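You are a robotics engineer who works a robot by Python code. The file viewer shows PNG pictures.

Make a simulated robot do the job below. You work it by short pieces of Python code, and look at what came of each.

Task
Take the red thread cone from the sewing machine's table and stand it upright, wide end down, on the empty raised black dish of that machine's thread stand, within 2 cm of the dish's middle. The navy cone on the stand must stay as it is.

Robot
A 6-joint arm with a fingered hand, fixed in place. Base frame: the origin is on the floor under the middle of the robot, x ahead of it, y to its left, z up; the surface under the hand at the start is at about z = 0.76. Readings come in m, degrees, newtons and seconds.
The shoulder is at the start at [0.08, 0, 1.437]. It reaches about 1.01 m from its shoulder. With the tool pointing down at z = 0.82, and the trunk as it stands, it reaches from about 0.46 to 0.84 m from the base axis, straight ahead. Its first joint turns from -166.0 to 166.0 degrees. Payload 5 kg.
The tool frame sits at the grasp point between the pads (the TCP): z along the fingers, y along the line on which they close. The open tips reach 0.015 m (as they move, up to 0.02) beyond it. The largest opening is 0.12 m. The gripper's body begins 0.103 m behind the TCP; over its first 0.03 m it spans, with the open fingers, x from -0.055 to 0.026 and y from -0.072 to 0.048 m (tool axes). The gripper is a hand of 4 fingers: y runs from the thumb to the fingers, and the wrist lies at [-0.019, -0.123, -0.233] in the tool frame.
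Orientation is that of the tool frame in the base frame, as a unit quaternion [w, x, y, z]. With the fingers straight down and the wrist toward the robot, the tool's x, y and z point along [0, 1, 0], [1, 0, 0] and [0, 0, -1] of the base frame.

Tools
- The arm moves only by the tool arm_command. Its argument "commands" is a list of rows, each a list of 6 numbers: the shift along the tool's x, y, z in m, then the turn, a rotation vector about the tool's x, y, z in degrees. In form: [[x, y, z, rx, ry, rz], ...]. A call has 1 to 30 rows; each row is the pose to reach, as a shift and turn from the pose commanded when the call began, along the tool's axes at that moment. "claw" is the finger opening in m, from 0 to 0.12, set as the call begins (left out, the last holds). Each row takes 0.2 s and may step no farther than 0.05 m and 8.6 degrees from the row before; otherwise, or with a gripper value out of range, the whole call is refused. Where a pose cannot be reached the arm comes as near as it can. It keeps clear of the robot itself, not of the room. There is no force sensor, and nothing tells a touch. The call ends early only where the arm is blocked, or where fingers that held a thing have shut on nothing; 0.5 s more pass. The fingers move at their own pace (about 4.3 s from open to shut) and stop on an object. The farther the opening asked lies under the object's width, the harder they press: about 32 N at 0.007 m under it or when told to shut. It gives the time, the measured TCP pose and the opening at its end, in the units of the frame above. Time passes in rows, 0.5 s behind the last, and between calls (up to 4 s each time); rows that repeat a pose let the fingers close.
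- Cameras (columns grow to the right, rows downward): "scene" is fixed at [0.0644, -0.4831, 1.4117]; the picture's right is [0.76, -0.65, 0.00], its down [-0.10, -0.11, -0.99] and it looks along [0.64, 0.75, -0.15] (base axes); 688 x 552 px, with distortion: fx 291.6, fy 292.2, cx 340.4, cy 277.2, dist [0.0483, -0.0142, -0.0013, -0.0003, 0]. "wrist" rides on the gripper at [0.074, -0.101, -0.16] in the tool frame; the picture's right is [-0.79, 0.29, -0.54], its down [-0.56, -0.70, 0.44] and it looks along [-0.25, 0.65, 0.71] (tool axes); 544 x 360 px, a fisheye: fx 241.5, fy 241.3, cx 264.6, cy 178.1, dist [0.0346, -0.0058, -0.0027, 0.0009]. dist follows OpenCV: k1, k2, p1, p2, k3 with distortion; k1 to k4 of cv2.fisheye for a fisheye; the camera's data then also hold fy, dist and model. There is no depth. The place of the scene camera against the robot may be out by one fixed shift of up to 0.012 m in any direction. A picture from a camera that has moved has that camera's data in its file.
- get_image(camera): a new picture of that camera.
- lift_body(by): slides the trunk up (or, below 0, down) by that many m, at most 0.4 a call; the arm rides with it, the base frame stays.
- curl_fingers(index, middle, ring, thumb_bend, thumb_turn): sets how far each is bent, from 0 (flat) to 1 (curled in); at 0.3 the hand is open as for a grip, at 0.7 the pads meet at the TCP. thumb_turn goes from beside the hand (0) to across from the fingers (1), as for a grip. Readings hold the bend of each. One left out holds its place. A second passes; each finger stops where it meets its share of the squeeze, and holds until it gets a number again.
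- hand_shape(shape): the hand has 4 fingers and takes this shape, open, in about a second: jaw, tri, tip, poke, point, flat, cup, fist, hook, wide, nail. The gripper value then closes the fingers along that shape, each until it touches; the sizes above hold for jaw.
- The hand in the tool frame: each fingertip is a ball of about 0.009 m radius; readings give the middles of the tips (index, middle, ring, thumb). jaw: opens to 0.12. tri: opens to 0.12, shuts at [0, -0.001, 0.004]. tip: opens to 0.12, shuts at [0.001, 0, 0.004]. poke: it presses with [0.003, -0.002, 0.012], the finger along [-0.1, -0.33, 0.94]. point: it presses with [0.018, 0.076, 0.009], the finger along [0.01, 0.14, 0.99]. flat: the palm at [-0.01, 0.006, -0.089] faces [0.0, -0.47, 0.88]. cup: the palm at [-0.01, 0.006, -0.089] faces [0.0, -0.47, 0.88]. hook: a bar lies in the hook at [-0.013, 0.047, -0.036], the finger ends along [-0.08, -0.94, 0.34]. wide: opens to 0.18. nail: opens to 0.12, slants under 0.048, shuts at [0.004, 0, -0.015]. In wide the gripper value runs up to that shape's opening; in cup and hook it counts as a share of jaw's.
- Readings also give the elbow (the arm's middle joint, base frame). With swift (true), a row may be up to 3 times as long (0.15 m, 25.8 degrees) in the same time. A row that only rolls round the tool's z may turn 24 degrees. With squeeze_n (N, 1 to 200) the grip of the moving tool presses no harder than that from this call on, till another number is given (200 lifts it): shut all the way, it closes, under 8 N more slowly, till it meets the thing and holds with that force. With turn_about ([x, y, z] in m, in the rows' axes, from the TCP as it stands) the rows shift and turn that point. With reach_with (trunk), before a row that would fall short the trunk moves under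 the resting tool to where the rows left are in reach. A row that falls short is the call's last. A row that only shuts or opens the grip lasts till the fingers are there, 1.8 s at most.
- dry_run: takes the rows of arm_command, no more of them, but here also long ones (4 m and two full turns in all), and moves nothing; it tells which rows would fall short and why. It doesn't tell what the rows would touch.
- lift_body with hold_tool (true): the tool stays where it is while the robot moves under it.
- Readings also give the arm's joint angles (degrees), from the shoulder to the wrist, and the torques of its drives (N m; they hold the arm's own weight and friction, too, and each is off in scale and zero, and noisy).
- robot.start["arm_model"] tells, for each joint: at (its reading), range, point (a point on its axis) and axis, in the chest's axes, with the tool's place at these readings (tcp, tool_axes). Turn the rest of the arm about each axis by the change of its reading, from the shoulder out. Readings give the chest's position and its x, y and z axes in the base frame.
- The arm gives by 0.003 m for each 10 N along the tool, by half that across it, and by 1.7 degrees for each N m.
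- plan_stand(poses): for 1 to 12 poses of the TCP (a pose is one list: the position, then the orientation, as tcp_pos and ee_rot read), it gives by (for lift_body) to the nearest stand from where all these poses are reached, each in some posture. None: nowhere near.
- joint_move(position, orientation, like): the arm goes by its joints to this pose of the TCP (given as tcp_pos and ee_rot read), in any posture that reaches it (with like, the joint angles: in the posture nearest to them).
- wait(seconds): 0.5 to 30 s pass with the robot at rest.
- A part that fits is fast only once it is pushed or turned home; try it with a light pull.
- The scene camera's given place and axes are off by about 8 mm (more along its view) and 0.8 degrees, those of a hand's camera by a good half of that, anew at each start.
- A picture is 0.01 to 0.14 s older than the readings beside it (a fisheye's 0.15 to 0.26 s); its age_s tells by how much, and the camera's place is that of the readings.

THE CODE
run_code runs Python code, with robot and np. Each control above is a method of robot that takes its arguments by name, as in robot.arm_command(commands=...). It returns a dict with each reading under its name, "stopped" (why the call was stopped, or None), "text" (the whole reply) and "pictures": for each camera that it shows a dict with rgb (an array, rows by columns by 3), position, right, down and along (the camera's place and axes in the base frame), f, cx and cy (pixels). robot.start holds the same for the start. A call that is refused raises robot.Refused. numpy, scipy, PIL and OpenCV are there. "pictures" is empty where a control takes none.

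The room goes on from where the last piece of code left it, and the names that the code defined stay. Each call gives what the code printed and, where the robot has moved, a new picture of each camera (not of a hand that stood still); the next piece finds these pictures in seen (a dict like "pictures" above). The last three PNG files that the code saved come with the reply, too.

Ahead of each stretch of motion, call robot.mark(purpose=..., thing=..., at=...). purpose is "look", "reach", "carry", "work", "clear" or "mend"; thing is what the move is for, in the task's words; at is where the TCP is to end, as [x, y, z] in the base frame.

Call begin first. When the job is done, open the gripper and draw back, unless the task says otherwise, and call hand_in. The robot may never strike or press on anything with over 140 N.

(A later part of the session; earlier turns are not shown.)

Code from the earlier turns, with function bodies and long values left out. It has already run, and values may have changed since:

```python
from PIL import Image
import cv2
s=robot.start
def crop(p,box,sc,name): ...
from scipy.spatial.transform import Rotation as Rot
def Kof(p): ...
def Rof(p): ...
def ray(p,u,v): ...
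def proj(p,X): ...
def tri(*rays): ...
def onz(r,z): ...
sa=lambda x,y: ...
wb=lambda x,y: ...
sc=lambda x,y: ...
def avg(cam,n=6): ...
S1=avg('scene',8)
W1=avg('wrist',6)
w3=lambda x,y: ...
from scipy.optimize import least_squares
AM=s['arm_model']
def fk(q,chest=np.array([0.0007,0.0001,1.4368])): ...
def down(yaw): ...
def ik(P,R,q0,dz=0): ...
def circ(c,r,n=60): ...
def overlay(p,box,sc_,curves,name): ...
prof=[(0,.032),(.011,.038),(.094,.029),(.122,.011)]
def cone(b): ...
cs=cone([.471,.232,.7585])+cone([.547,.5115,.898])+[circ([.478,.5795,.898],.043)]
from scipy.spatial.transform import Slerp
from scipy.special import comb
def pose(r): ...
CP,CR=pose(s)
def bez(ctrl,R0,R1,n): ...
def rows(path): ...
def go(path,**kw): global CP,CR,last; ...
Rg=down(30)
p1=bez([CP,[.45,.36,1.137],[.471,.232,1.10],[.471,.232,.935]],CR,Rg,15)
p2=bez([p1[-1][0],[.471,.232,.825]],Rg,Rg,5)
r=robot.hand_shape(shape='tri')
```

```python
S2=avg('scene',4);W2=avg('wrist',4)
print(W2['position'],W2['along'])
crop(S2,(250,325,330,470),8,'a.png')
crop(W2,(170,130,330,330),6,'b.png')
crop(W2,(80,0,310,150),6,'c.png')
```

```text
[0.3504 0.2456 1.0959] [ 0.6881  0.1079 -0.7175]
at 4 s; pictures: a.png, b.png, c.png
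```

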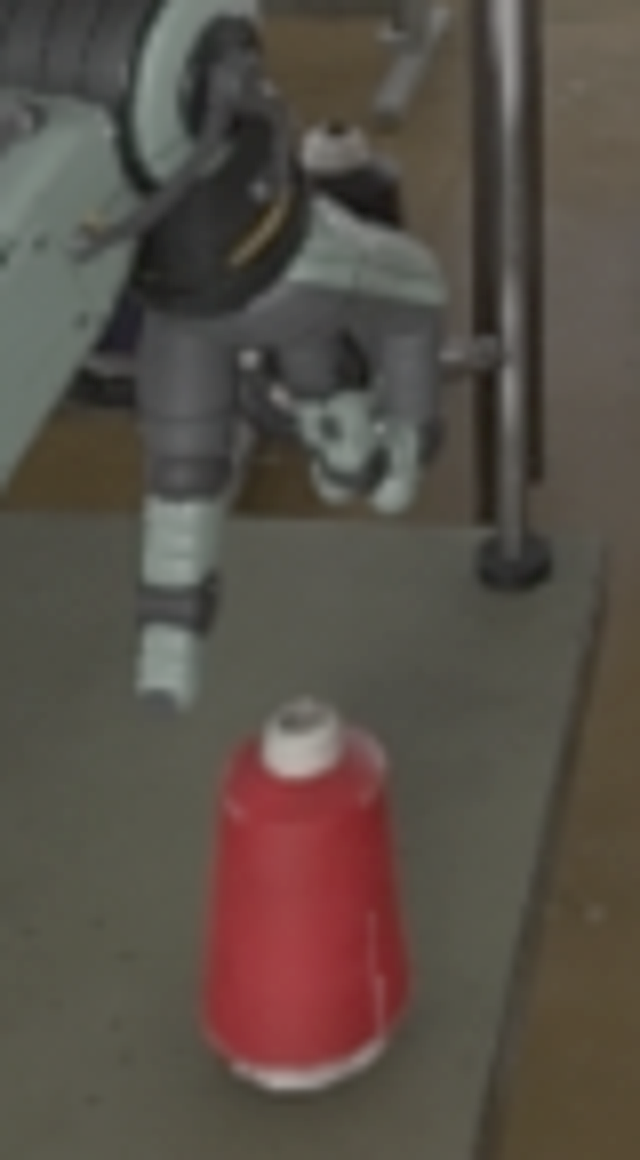

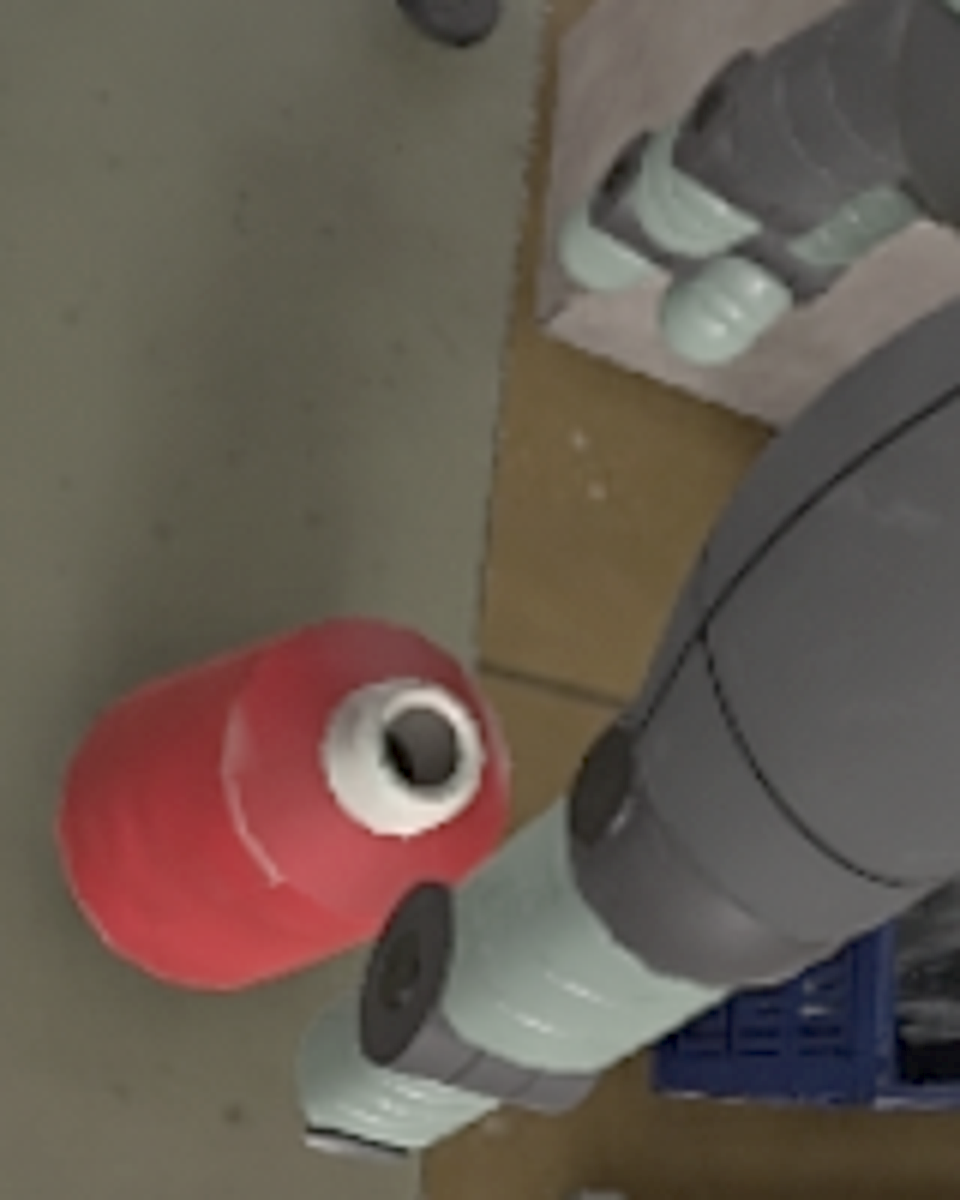

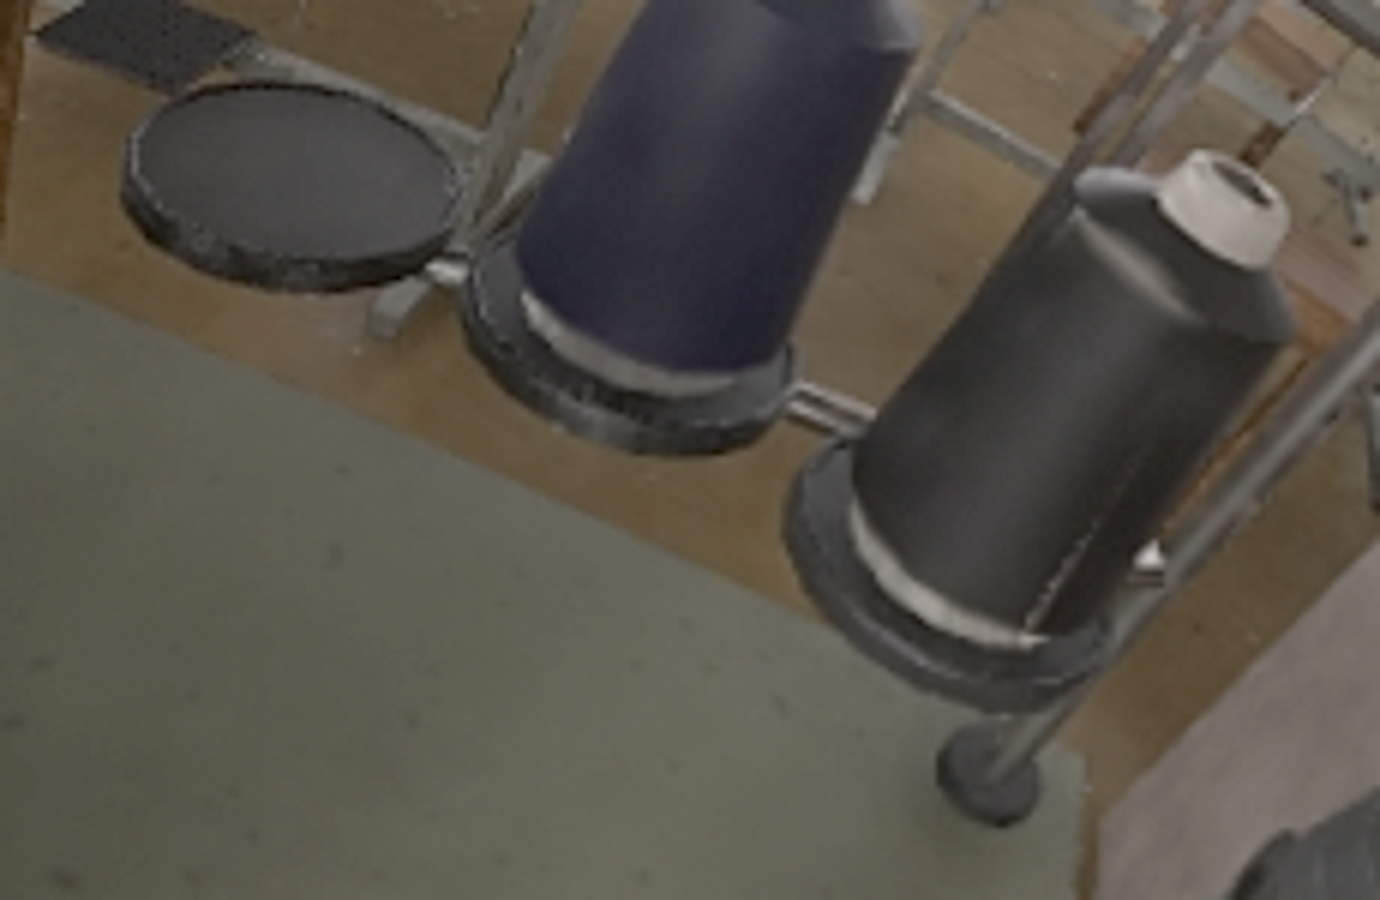

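```python
def px(x0,y0,k,x,y): return np.array([x0+x/k-.5,y0+y/k-.5])
T0=pose(s)
# nominal wrist mount in the tool frame
Rm=T0[1].T@Rof(W1); tm=T0[1].T@(W1['position']-T0[0]); print(tm)
def toolof(W):
    R=Rof(W)@np.linalg.inv(Rm); return W['position']-R@tm,R
print(toolof(W2)[0])
def adj(p,x):
    q=dict(p);d=x[:6] if p['model']!='fisheye' else x[6:12]
    R0=Rof(p);R=R0@Rot.from_rotvec(d[3:]).as_matrix()
    q['position']=p['position']+R0@d[:3];q['right'],q['down'],q['along']=R.T;return q
obs={'red':[(S1,px(265,402,14,318,181)),(W1,px(150,185,7,1207,940)),(W2,px(170,130,6,422,747))],
'navy':[(S1,px(170,300,5,486,189)),(W1,px(150,185,7,836,183))],
'black':[(S2,px(250,325,8,336,130)),(W2,px(80,0,6,1243,181))],
'dish':[(S1,px(220,330,8,186,298)),(W1,px(150,185,7,269,408)),(W2,px(80,0,6,293,168))],
'pole':[(S2,px(250,325,8,514,553)),(W2,px(80,0,6,995,768))],
'corner':[(S2,px(250,325,8,602,535)),(W2,px(80,0,6,1086,762))]}
P2,R2=toolof(W2);ft=[P2+R2@np.array(f) for f in last['fingertips']]
known=[(W2,px(170,130,6,605,245),ft[0]),(W2,px(170,130,6,708,318),ft[1]),(W2,px(170,130,6,362,1082),ft[3]),
(S2,px(250,325,8,165,688),ft[3]),(S2,px(250,325,8,336,482),ft[0]),(S2,px(250,325,8,392,490),ft[1])]
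for p,uv,X in known: print(proj(p,X)[0]-uv)
def BA():
    names=list(obs)
    X0=[tri(*[ray(p,*uv) for p,uv in obs[n]])[0] for n in names]
    def f(x):
        r=[x[:3]/.008,x[3:6]/np.radians(.6),x[6:9]/.003,x[9:12]/np.radians(.35)]
        for i,n in enumerate(names):
            for p,uv in obs[n]: r.append((proj(adj(p,x),x[12+3*i:15+3*i])[0]-uv)/.5)
        for p,uv,X in known: r.append((proj(adj(p,x),X)[0]-uv)/(1.5 if p['model']=='fisheye' else .7))
        return np.concatenate(r)
    r=least_squares(f,np.r_[np.zeros(12),np.ravel(X0)],x_scale=.01)
    sd=np.sqrt(np.diag(np.linalg.inv(r.jac.T@r.jac)))
    print('cost',r.cost,r.x[:12]);print(r.fun.round(1))
    for i,n in enumerate(names): print(n,X0[i],r.x[12+3*i:15+3*i],sd[12+3*i:15+3*i])
    return r.x[:12],{n:r.x[12+3*i:15+3*i] for i,n in enumerate(names)}
cal,PT=BA()
prof=[(0,.033),(.009,.037),(.098,.029),(.108,.014),(.12,.011)]
cs=cone(PT['red']-[0,0,.12])+cone(PT['navy']-[0,0,.12])+cone(PT['black']-[0,0,.12])+[circ(PT['dish'],.044)]
overlay(adj(S1,cal),(220,330,320,470),8,cs,'a.png')
overlay(adj(W2,cal),(80,0,310,310),4,cs,'b.png')
overlay(adj(W1,cal),(150,185,340,345),6,cs,'c.png')
```

```text
[ 0.0737 -0.0987 -0.1601]
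[0.472  0.2309 0.9353]
[ 2.2767 -1.007 ]
[ 1.8251 -1.1328]
[4.5583 1.1303]
[ 4.8603 -0.2909]
[4.0086 1.0219]
[3.3594 1.24  ]
cost 10.90542464661935 [ 0.005  -0.0041  0.0119 -0.0119  0.0043 -0.0055  0.002  -0.0016 -0.0036  0.0003  0.0063  0.0012]
[ 0.6 -0.5  1.5 -1.1  0.4 -0.5  0.7 -0.5 -1.2  0.1  1.   0.2  0.1  0.5  1.  -0.4 -0.4 -0.2  0.2 -0.2 -0.1  0.1  0.3  1.5  0.2 -0.5 -0.5  0.5 -0.5
  0.6  0.9 -0.3 -0.   0.1  0.  -0.   0.1 -0.2 -0.1  0.1 -0.9  0.5 -1.3  0.3  0.8  0.4  0.4 -1.8  0.2 -0.6 -0.7 -0.3]
red [0.4701 0.226  0.8799] [0.4755 0.2191 0.8775] [0.0013 0.0009 0.0019]
navy [0.5473 0.5117 1.02  ] [0.5581 0.5037 1.0111] [0.0016 0.0015 0.0021]
black [0.5908 0.4028 1.0177] [0.6102 0.412  1.0085] [0.0042 0.0032 0.0022]
dish [0.4826 0.5772 0.8924] [0.4888 0.5749 0.8877] [0.0014 0.0016 0.0017]
pole [0.681  0.3992 0.787 ] [0.7054 0.4089 0.7678] [0.0047 0.0032 0.0046]
corner [0.7344 0.3982 0.7762] [0.7588 0.4059 0.7589] [0.0053 0.0032 0.0047]
at 4 s; pictures: a.png, b.png, c.png
```

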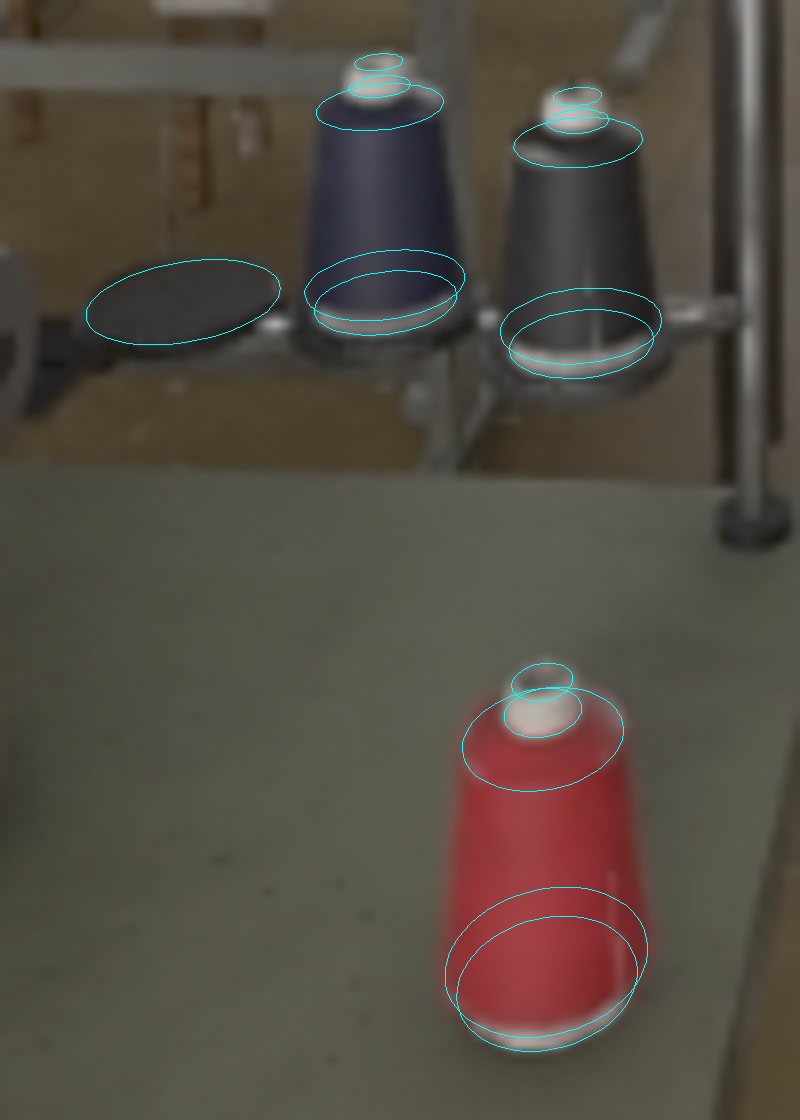

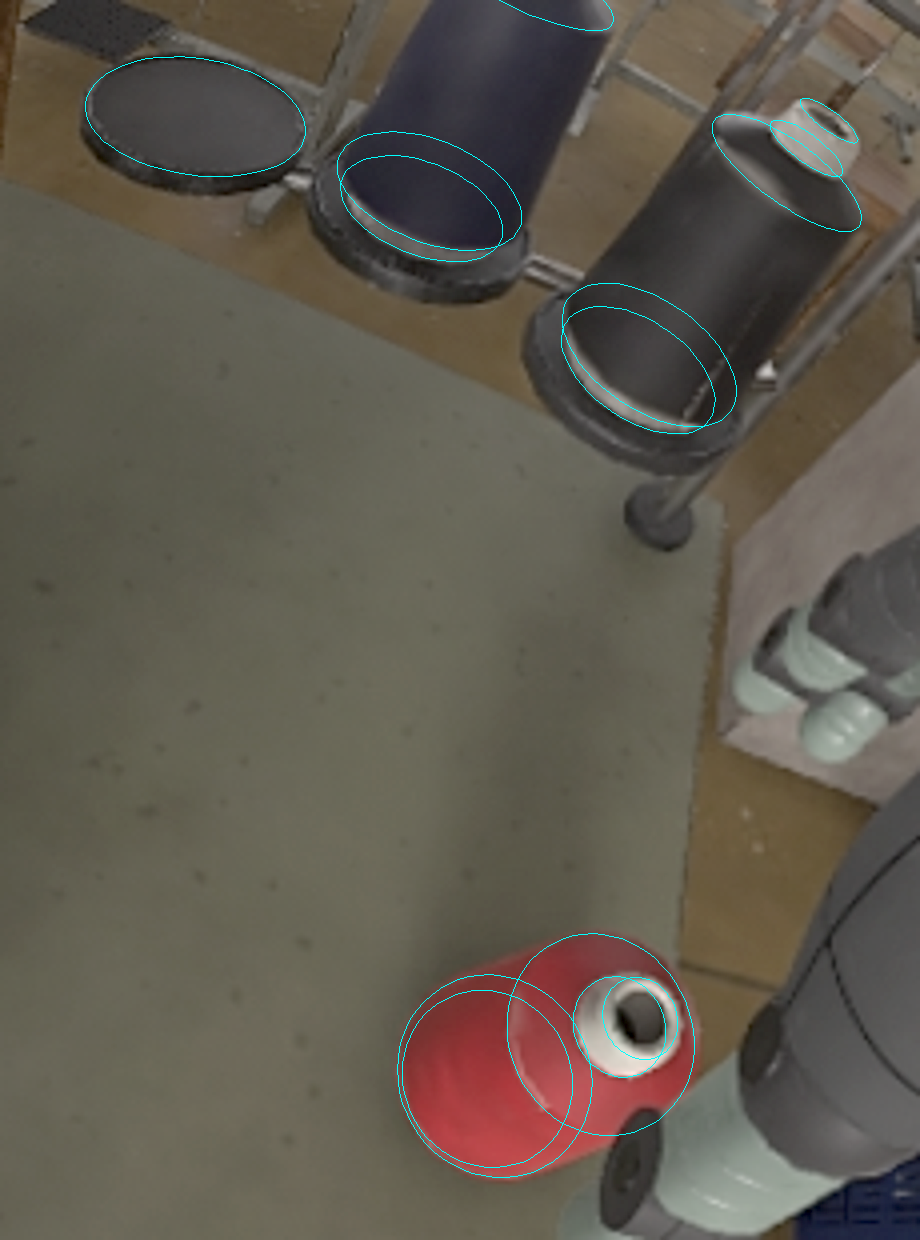

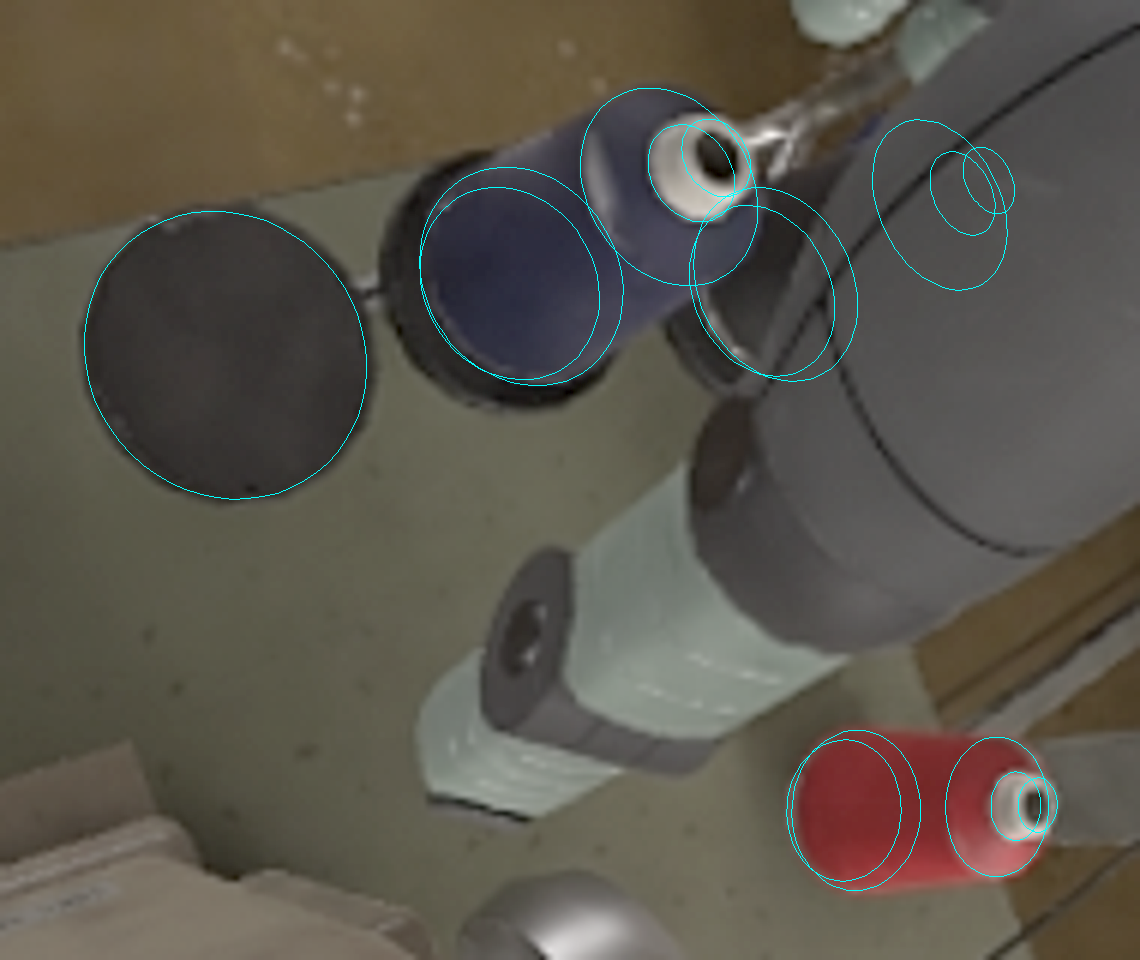

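```python
Sa=adj(S2,cal)
for q in [(365,490),(340,470),(385,455),(330,428),(310,400),(410,330),(400,430),(400,460),(345,440)]:
    o,d=ray(Sa,*px(250,325,8,*q));o=R2.T@(o-P2);d=R2.T@d
    print(q,o+d*(-.034-o[0])/d[0],o+d*(-.043-o[0])/d[0])
print((proj(Sa,ft[2])[0]+.5-[250,325])*8)
crop(S2,(270,355,315,400),18,'a.png')
```

```text
(365, 490) [-0.034   0.0066 -0.0315] [-0.043  -0.0101 -0.042 ]
(340, 470) [-0.034  -0.0116 -0.0486] [-0.043  -0.0278 -0.0587]
(385, 455) [-0.034   0.0222 -0.037 ] [-0.043   0.0052 -0.0473]
(330, 428) [-0.034  -0.0183 -0.0678] [-0.043  -0.0343 -0.0774]
(310, 400) [-0.034  -0.0318 -0.0847] [-0.043  -0.0476 -0.094 ]
(410, 330) [-0.034   0.0431 -0.076 ] [-0.043   0.0255 -0.0854]
(400, 430) [-0.034   0.0342 -0.0407] [-0.043   0.0169 -0.051 ]
(400, 460) [-0.034   0.034  -0.0289] [-0.043   0.0167 -0.0395]
(345, 440) [-0.034  -0.0077 -0.0579] [-0.043  -0.024  -0.0678]
[342.4904 419.9835]
at 4 s; pictures: a.png
```

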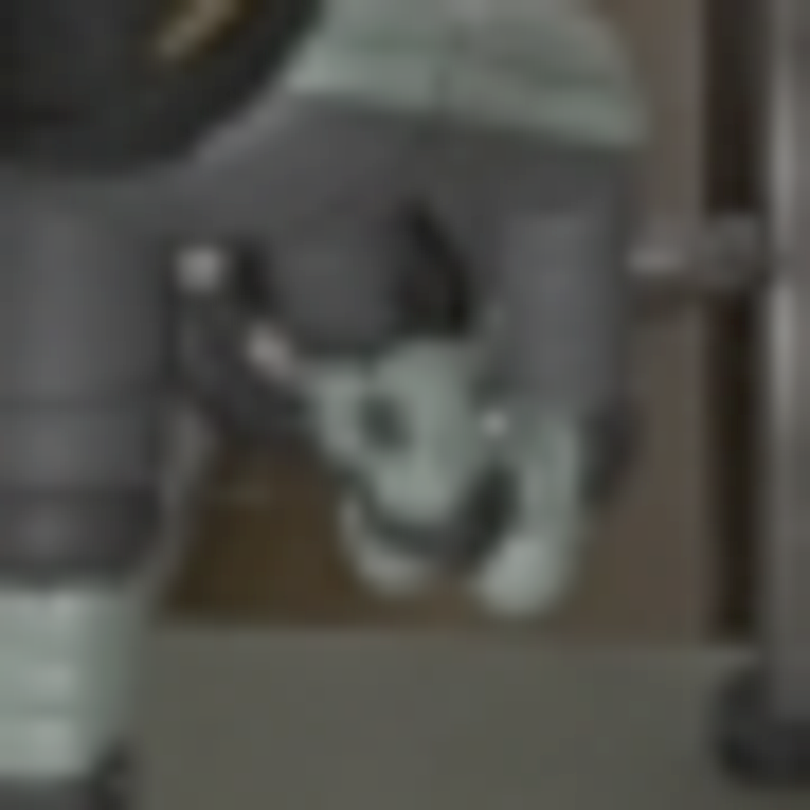

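```python
G=np.array([.4752,.2195,.832])
robot.mark(purpose='reach',thing='red thread cone',at=G.tolist())
go(bez([CP,[G[0],G[1],.91],[G[0],G[1],.88],G],Rg,Rg,7),claw=0.088)
S3=avg('scene',3);W3=avg('wrist',3)
cs=cone(PT['red']-[0,0,.12])
overlay(adj(S3,cal),(250,360,330,470),8,cs,'a.png')
overlay(adj(W3,cal),(170,120,370,320),5,cs,'b.png')
```

```text
time_s: 6.1
tcp_pos: [0.476, 0.2194, 0.8334]
ee_rot: [-0.002, 0.501, 0.866, 0.0]
width: 0.0878
shape: tri
bend: [0.41, 0.41, 0.95, 0.41, 0.99]
fingertips: [[0.0109, 0.0522, 0.0042], [-0.0121, 0.0516, 0.0053], [-0.0334, -0.008, -0.0646], [-0.0001, -0.0544, 0.0044]]
joint angles: [-24.9, -6.6, 0.0, 109.4, 3.5, -66.2, -5.3]
joint torques: [0.74, 6.75, -0.16, 13.84, 0.03, 1.02, 0.12]
elbow: [0.0744, -0.0006, 1.0283]
joints allow a turn about the tool's z of: [100.0, -110.0]
trunk travel left (down, up): [-0.716, 0.124]
chest position: [0.0006, -0.0002, 1.4368]
chest axes: [[1.0, 0.0, 0.0], [0.0, 1.0, 0.0], [0.0, 0.0, 1.0]]
at 6 s; pictures: scene, wrist, a.png, b.png
```

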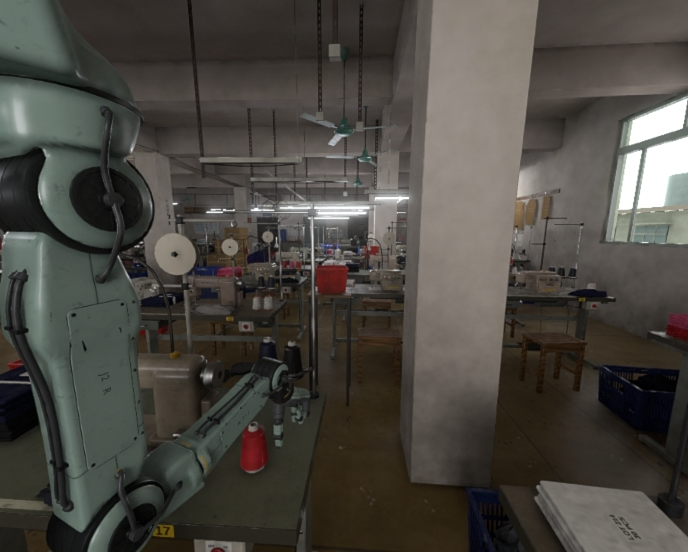

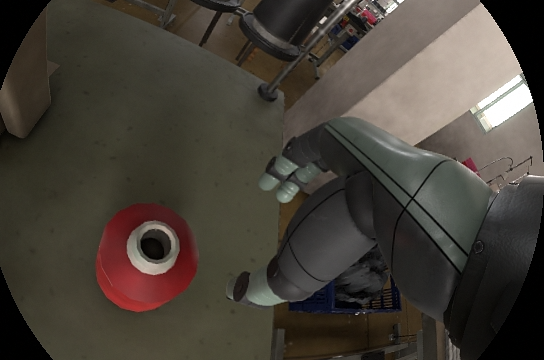

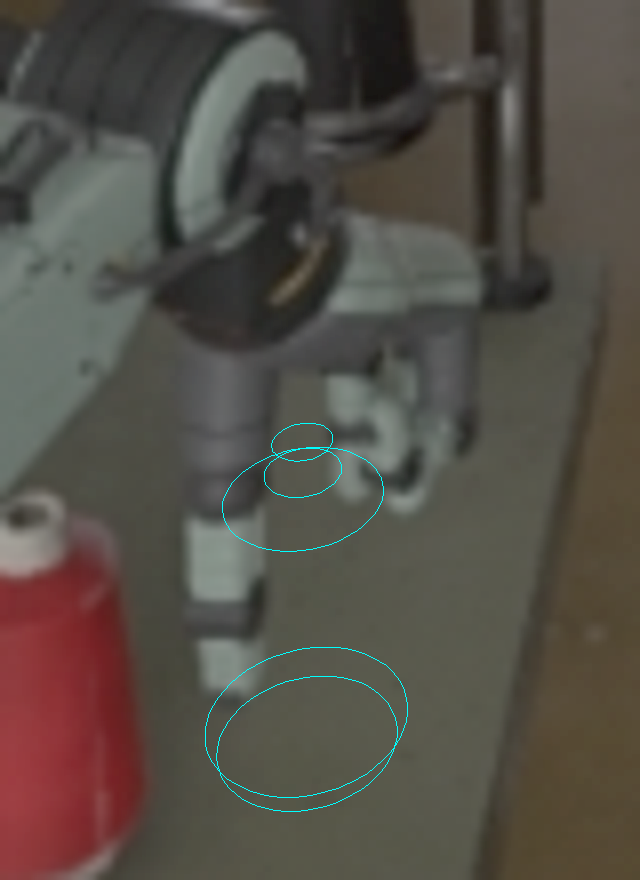

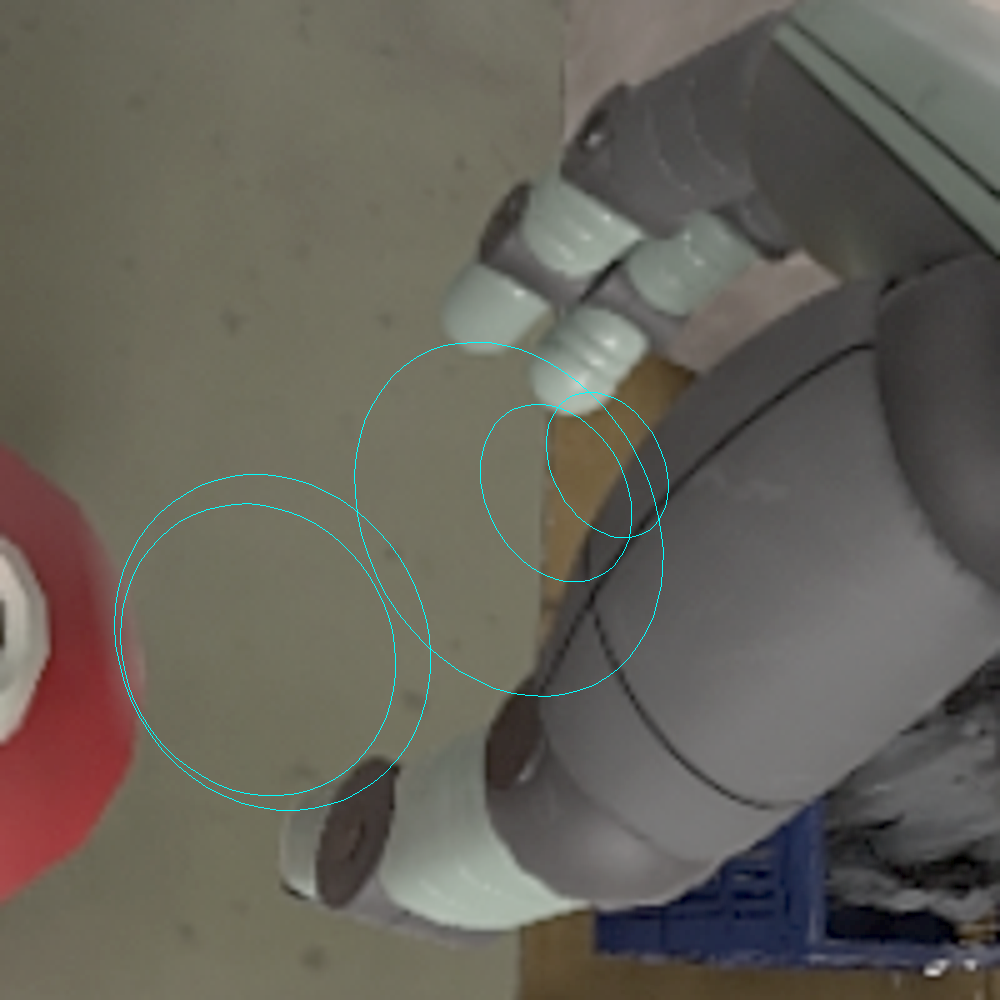

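```python
S4=avg('scene',4);W4=avg('wrist',4)
crop(S4,(200,330,330,490),7,'a.png')
crop(W4,(80,190,220,330),7,'b.png')
def redc(p,box):
    a=p['rgb'].astype(int)[box[1]:box[3],box[0]:box[2]];m=(a[...,0]>2*a[...,1])&(a[...,0]>50);v,u=np.nonzero(m);return u.mean()+box[0],v.mean()+box[1],m.sum()
print(redc(W3,(60,170,230,340)),redc(W4,(60,170,230,340)))
print(tri(ray(adj(S4,cal),253,424),ray(adj(W4,cal),155,244)))
```

```text
(np.float64(141.85071942446044), np.float64(261.2849901896665), np.int64(6116)) (np.float64(141.89372453137736), np.float64(261.2295028524857), np.int64(6135))
(array([0.3833, 0.2455, 0.8776]), [0.0007, 0.0007])
at 6 s; pictures: a.png, b.png
```

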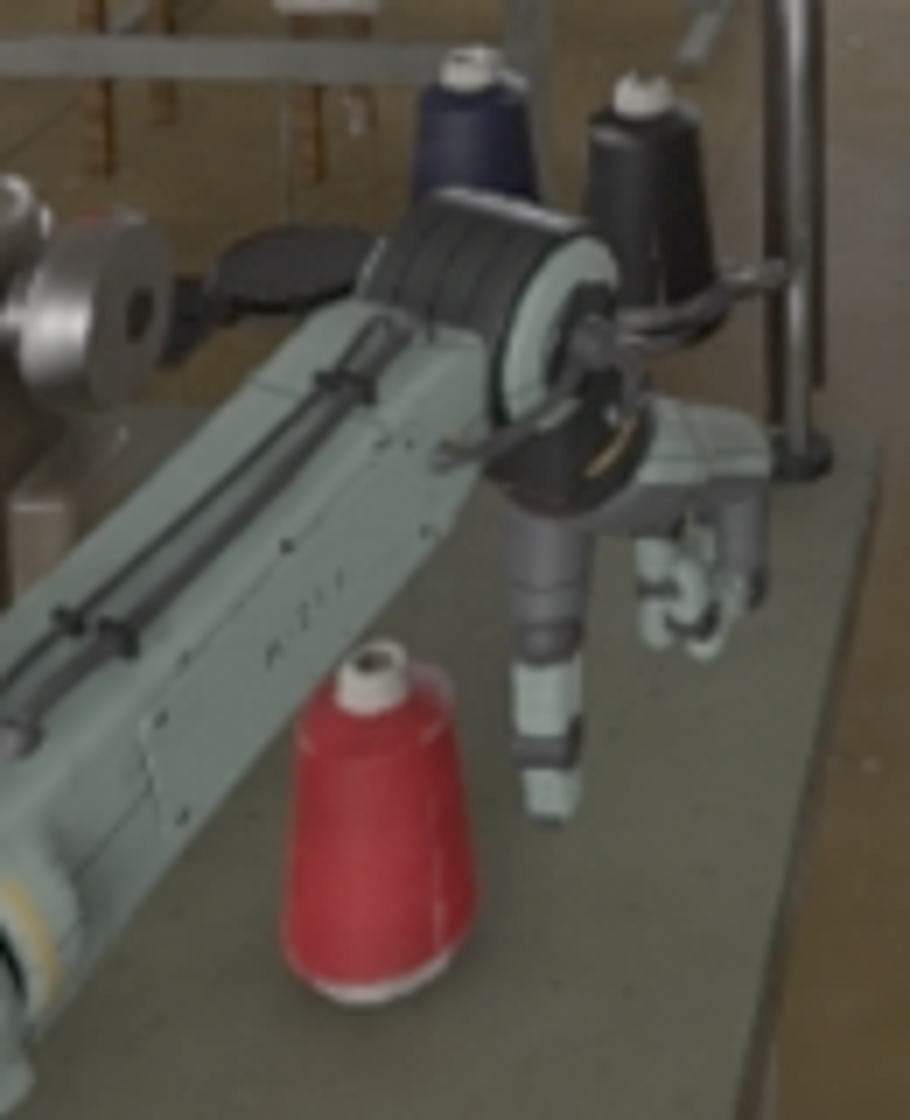

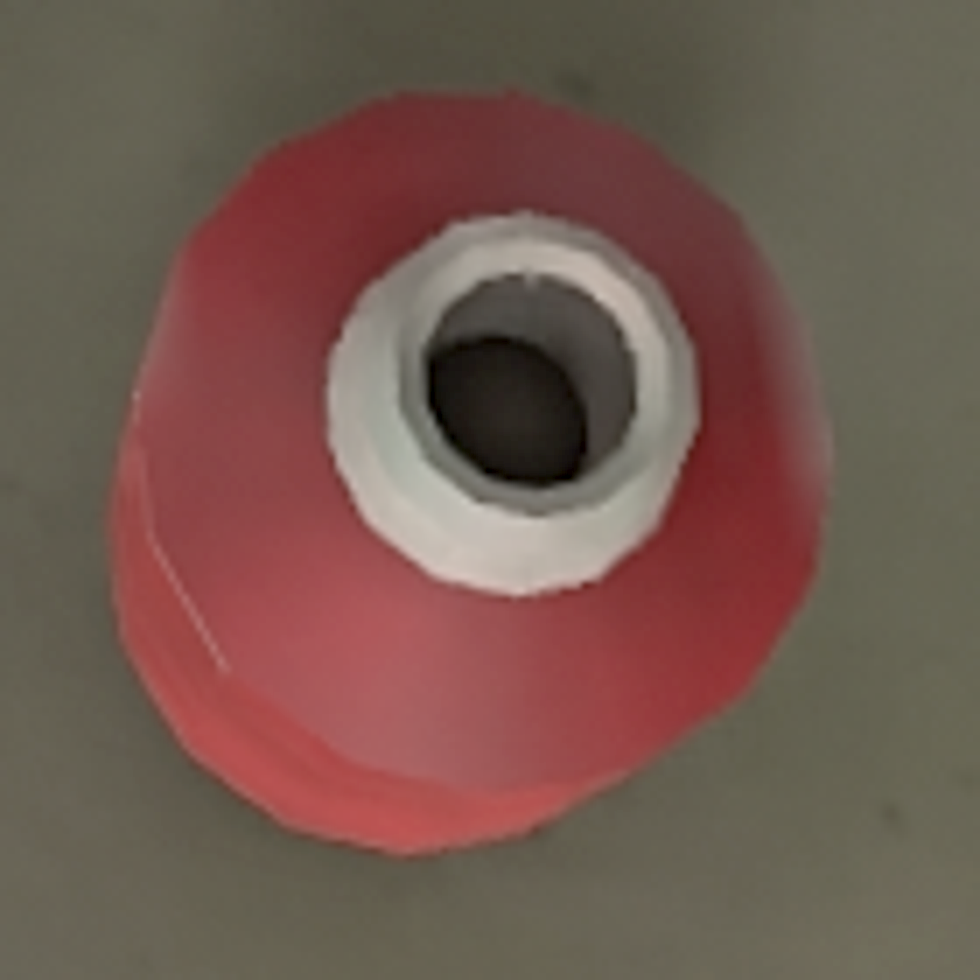

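```python
obs['red2']=[(S4,px(200,330,7,373,661)),(W4,px(80,190,7,532,378))]
cal,PT=BA()
G=np.array([*PT['red2'][:2],.832]);d=Rg.T@(G-CP);print(G,d)
c1=CP+Rg@[-.003,d[1]*.65,0];c2=G-Rg@[d[0]*.65,0,0]
p3=bez([CP,c1,c2,G],Rg,Rg,10)
for p,R in p3:
    th=p+R@[0,-.07,0];print(p,np.hypot(*(th-G)[:2]).round(3))
print(robot.dry_run(commands=rows(p3))['text'])
q,c,pts=ik(G,Rg,last['joint angles']);print(q,pts[3],pts[5])
print('machine base corner',onz(ray(adj(S1,cal),*px(0,180,3,590,800)),.76))
print('wheel hub',tri(ray(adj(S4,cal),*px(200,330,7,140,315)),ray(adj(W2,cal),48,61)))
```

```text
cost 11.665504907025475 [ 0.0058 -0.0026  0.0142 -0.011   0.0031 -0.0059  0.0016 -0.0016 -0.004   0.0005  0.0075  0.0014]
[ 0.7 -0.3  1.8 -1.1  0.3 -0.6  0.5 -0.5 -1.3  0.1  1.2  0.2 -0.3  0.7  0.9 -0.4 -0.2 -0.2  0.2 -0.2 -0.1  0.1  0.2  1.3  0.2 -0.4 -0.6  0.5 -0.5
  0.6  1.  -0.2 -0.1  0.1  0.  -0.   0.1 -0.2 -0.1  0.1  0.8 -0.2 -0.2  0.  -0.8  0.5 -1.3  0.3  1.   0.2  0.1 -1.6  0.1 -0.5 -0.7 -0.2]
red [0.4701 0.226  0.8799] [0.4752 0.219  0.8778] [0.0013 0.0009 0.0019]
navy [0.5473 0.5117 1.02  ] [0.5581 0.5036 1.011 ] [0.0016 0.0015 0.0021]
black [0.5908 0.4028 1.0177] [0.6102 0.4121 1.0086] [0.0042 0.0032 0.0022]
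dish [0.4826 0.5772 0.8924] [0.4888 0.5748 0.8878] [0.0014 0.0016 0.0017]
pole [0.681  0.3992 0.787 ] [0.7048 0.4085 0.7687] [0.0047 0.0032 0.0045]
corner [0.7344 0.3982 0.7762] [0.758  0.4054 0.76  ] [0.0052 0.0032 0.0046]
red2 [0.3748 0.2455 0.8876] [0.3839 0.2455 0.8779] [0.0011 0.001  0.0024]
[0.3839 0.2455 0.832 ] [ 0.0682 -0.0661  0.    ]
[0.4719 0.2174 0.832 ] 0.069
[0.4647 0.2134 0.832 ] 0.07
[0.4536 0.2091 0.832 ] 0.072
[0.4392 0.207  0.832 ] 0.074
[0.4234 0.2094 0.832 ] 0.074
[0.4091 0.2166 0.832 ] 0.073
[0.3981 0.2261 0.832 ] 0.071
[0.3905 0.2353 0.832 ] 0.07
[0.3859 0.2421 0.832 ] 0.07
[0.3839 0.2455 0.832 ] 0.07
every row is in reach
fingertips at the last pose, as now bent (base frame): [[0.424, 0.28, 0.827], [0.436, 0.261, 0.827], [0.394, 0.212, 0.897], [0.338, 0.218, 0.828]]
[-39.0141 -16.0021  -0.     117.5337  -5.9777 -65.0114   9.7565] [ 0.0223 -0.0473  1.0349] [0.2872 0.1671 1.065 ]
machine base corner [0.2784 0.4207 0.76  ]
wheel hub (array([0.3573, 0.4244, 0.9614]), [0.0004, 0.0004])
at 6 s; pictures: scene, wrist
```

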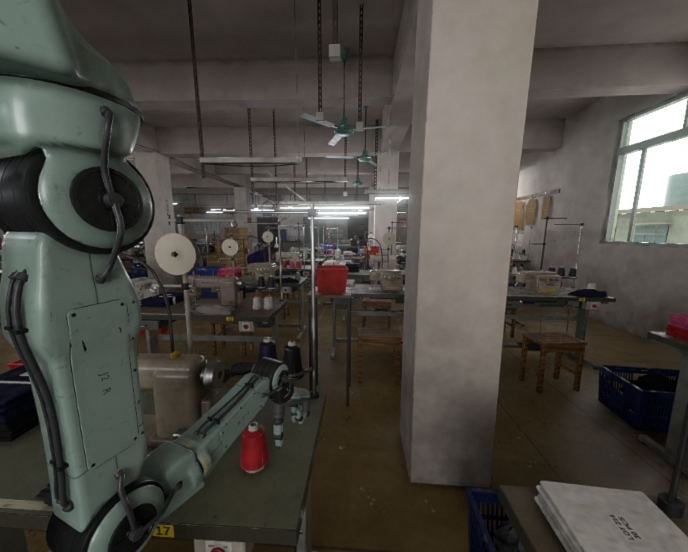

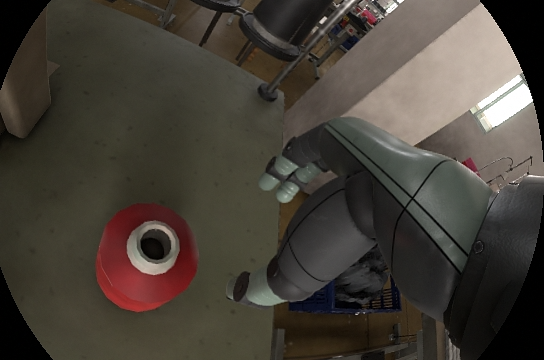

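```python
robot.mark(purpose='mend',thing='red thread cone',at=G.tolist())
go(p3,claw=0.108)
S5=avg('scene',2);W5=avg('wrist',2)
cs=cone(PT['red2']-[0,0,.12])
overlay(adj(S5,cal),(210,375,300,485),8,cs,'a.png')
overlay(adj(W5,cal),(170,120,370,320),5,cs,'b.png')
```

```text
time_s: 8.5
tcp_pos: [0.3829, 0.2451, 0.8332]
ee_rot: [0.0, 0.501, 0.866, 0.0]
width: 0.1089
shape: tri
bend: [0.34, 0.34, 0.95, 0.34, 0.98]
fingertips: [[0.0116, 0.0634, 0.0056], [-0.0109, 0.0629, 0.0052], [-0.0334, -0.008, -0.0646], [0.0002, -0.0645, 0.0043]]
joint angles: [-38.7, -16.0, 0.0, 117.7, -5.8, -65.1, 9.5]
joint torques: [1.11, 4.97, 0.22, 13.68, -0.26, 1.26, 0.01]
elbow: [0.0209, -0.0465, 1.0336]
joints allow a turn about the tool's z of: [90.0, -110.0]
trunk travel left (down, up): [-0.716, 0.124]
chest position: [0.0006, -0.0002, 1.4368]
chest axes: [[1.0, 0.0, 0.0], [0.0, 1.0, 0.0], [0.0, 0.0, 1.0]]
at 9 s; pictures: scene, wrist, a.png, b.png
```

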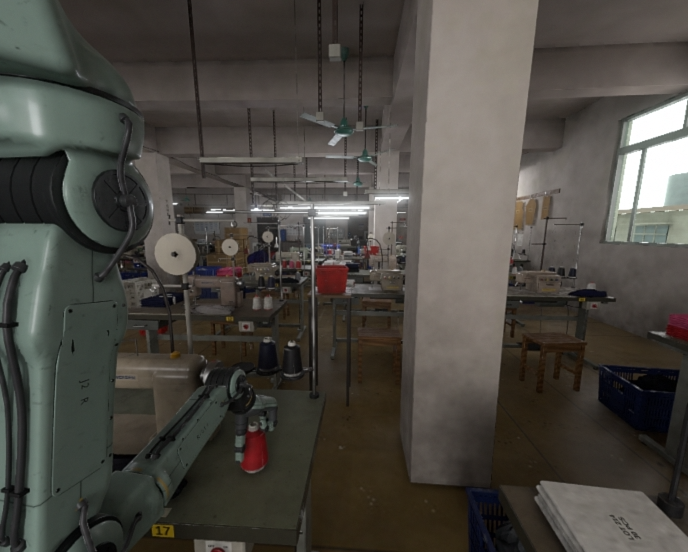

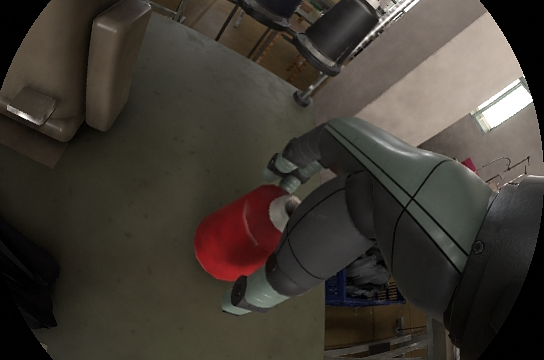

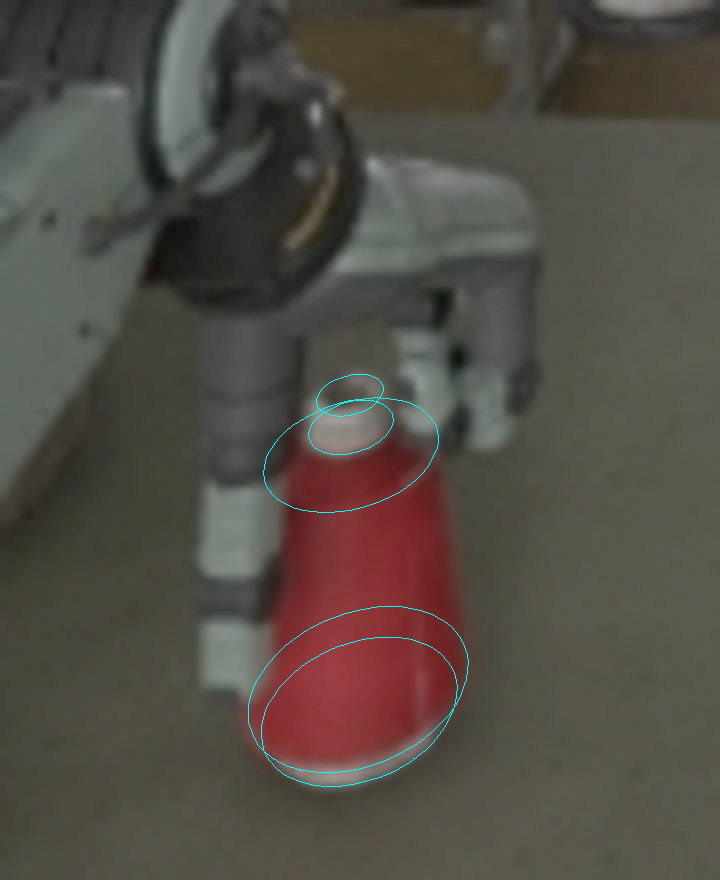

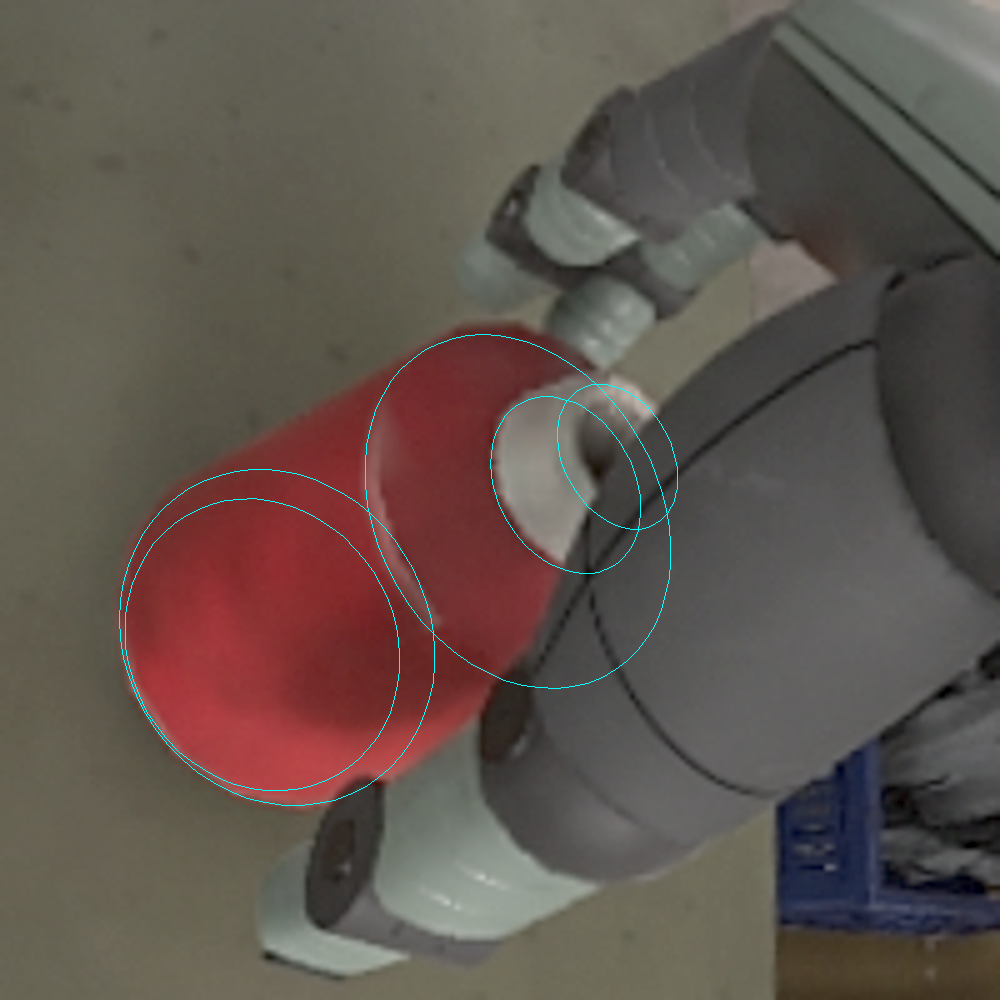

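```python
robot.mark(purpose='reach',thing='red thread cone',at=G.tolist())
go([(CP,CR)],claw=0.0,squeeze_n=16)
S6=avg('scene',2);W6=avg('wrist',2)
overlay(adj(S6,cal),(210,375,300,485),8,cs,'a.png')
overlay(adj(W6,cal),(170,120,370,320),5,cs,'b.png')
```

```text
time_s: 11.4
tcp_pos: [0.3832, 0.2451, 0.833]
ee_rot: [0.0, 0.501, 0.866, 0.0]
width: 0.0523
shape: tri
bend: [0.53, 0.54, 0.99, 0.52, 1.0]
fingertips: [[0.0107, 0.0342, 0.0054], [-0.0126, 0.0331, 0.0048], [-0.0331, -0.0076, -0.0724], [0.0004, -0.0384, 0.0042]]
joint angles: [-38.6, -16.0, 0.0, 117.6, -5.7, -65.1, 9.4]
joint torques: [1.17, 4.1, 0.24, 13.2, -0.17, 1.11, -0.1]
elbow: [0.0209, -0.0465, 1.0336]
joints allow a turn about the tool's z of: [90.0, -110.0]
trunk travel left (down, up): [-0.716, 0.124]
chest position: [0.0006, -0.0001, 1.4367]
chest axes: [[1.0, 0.0, 0.0], [0.0, 1.0, 0.0], [0.0, 0.0, 1.0]]
at 11 s; pictures: scene, wrist, a.png, b.png
```

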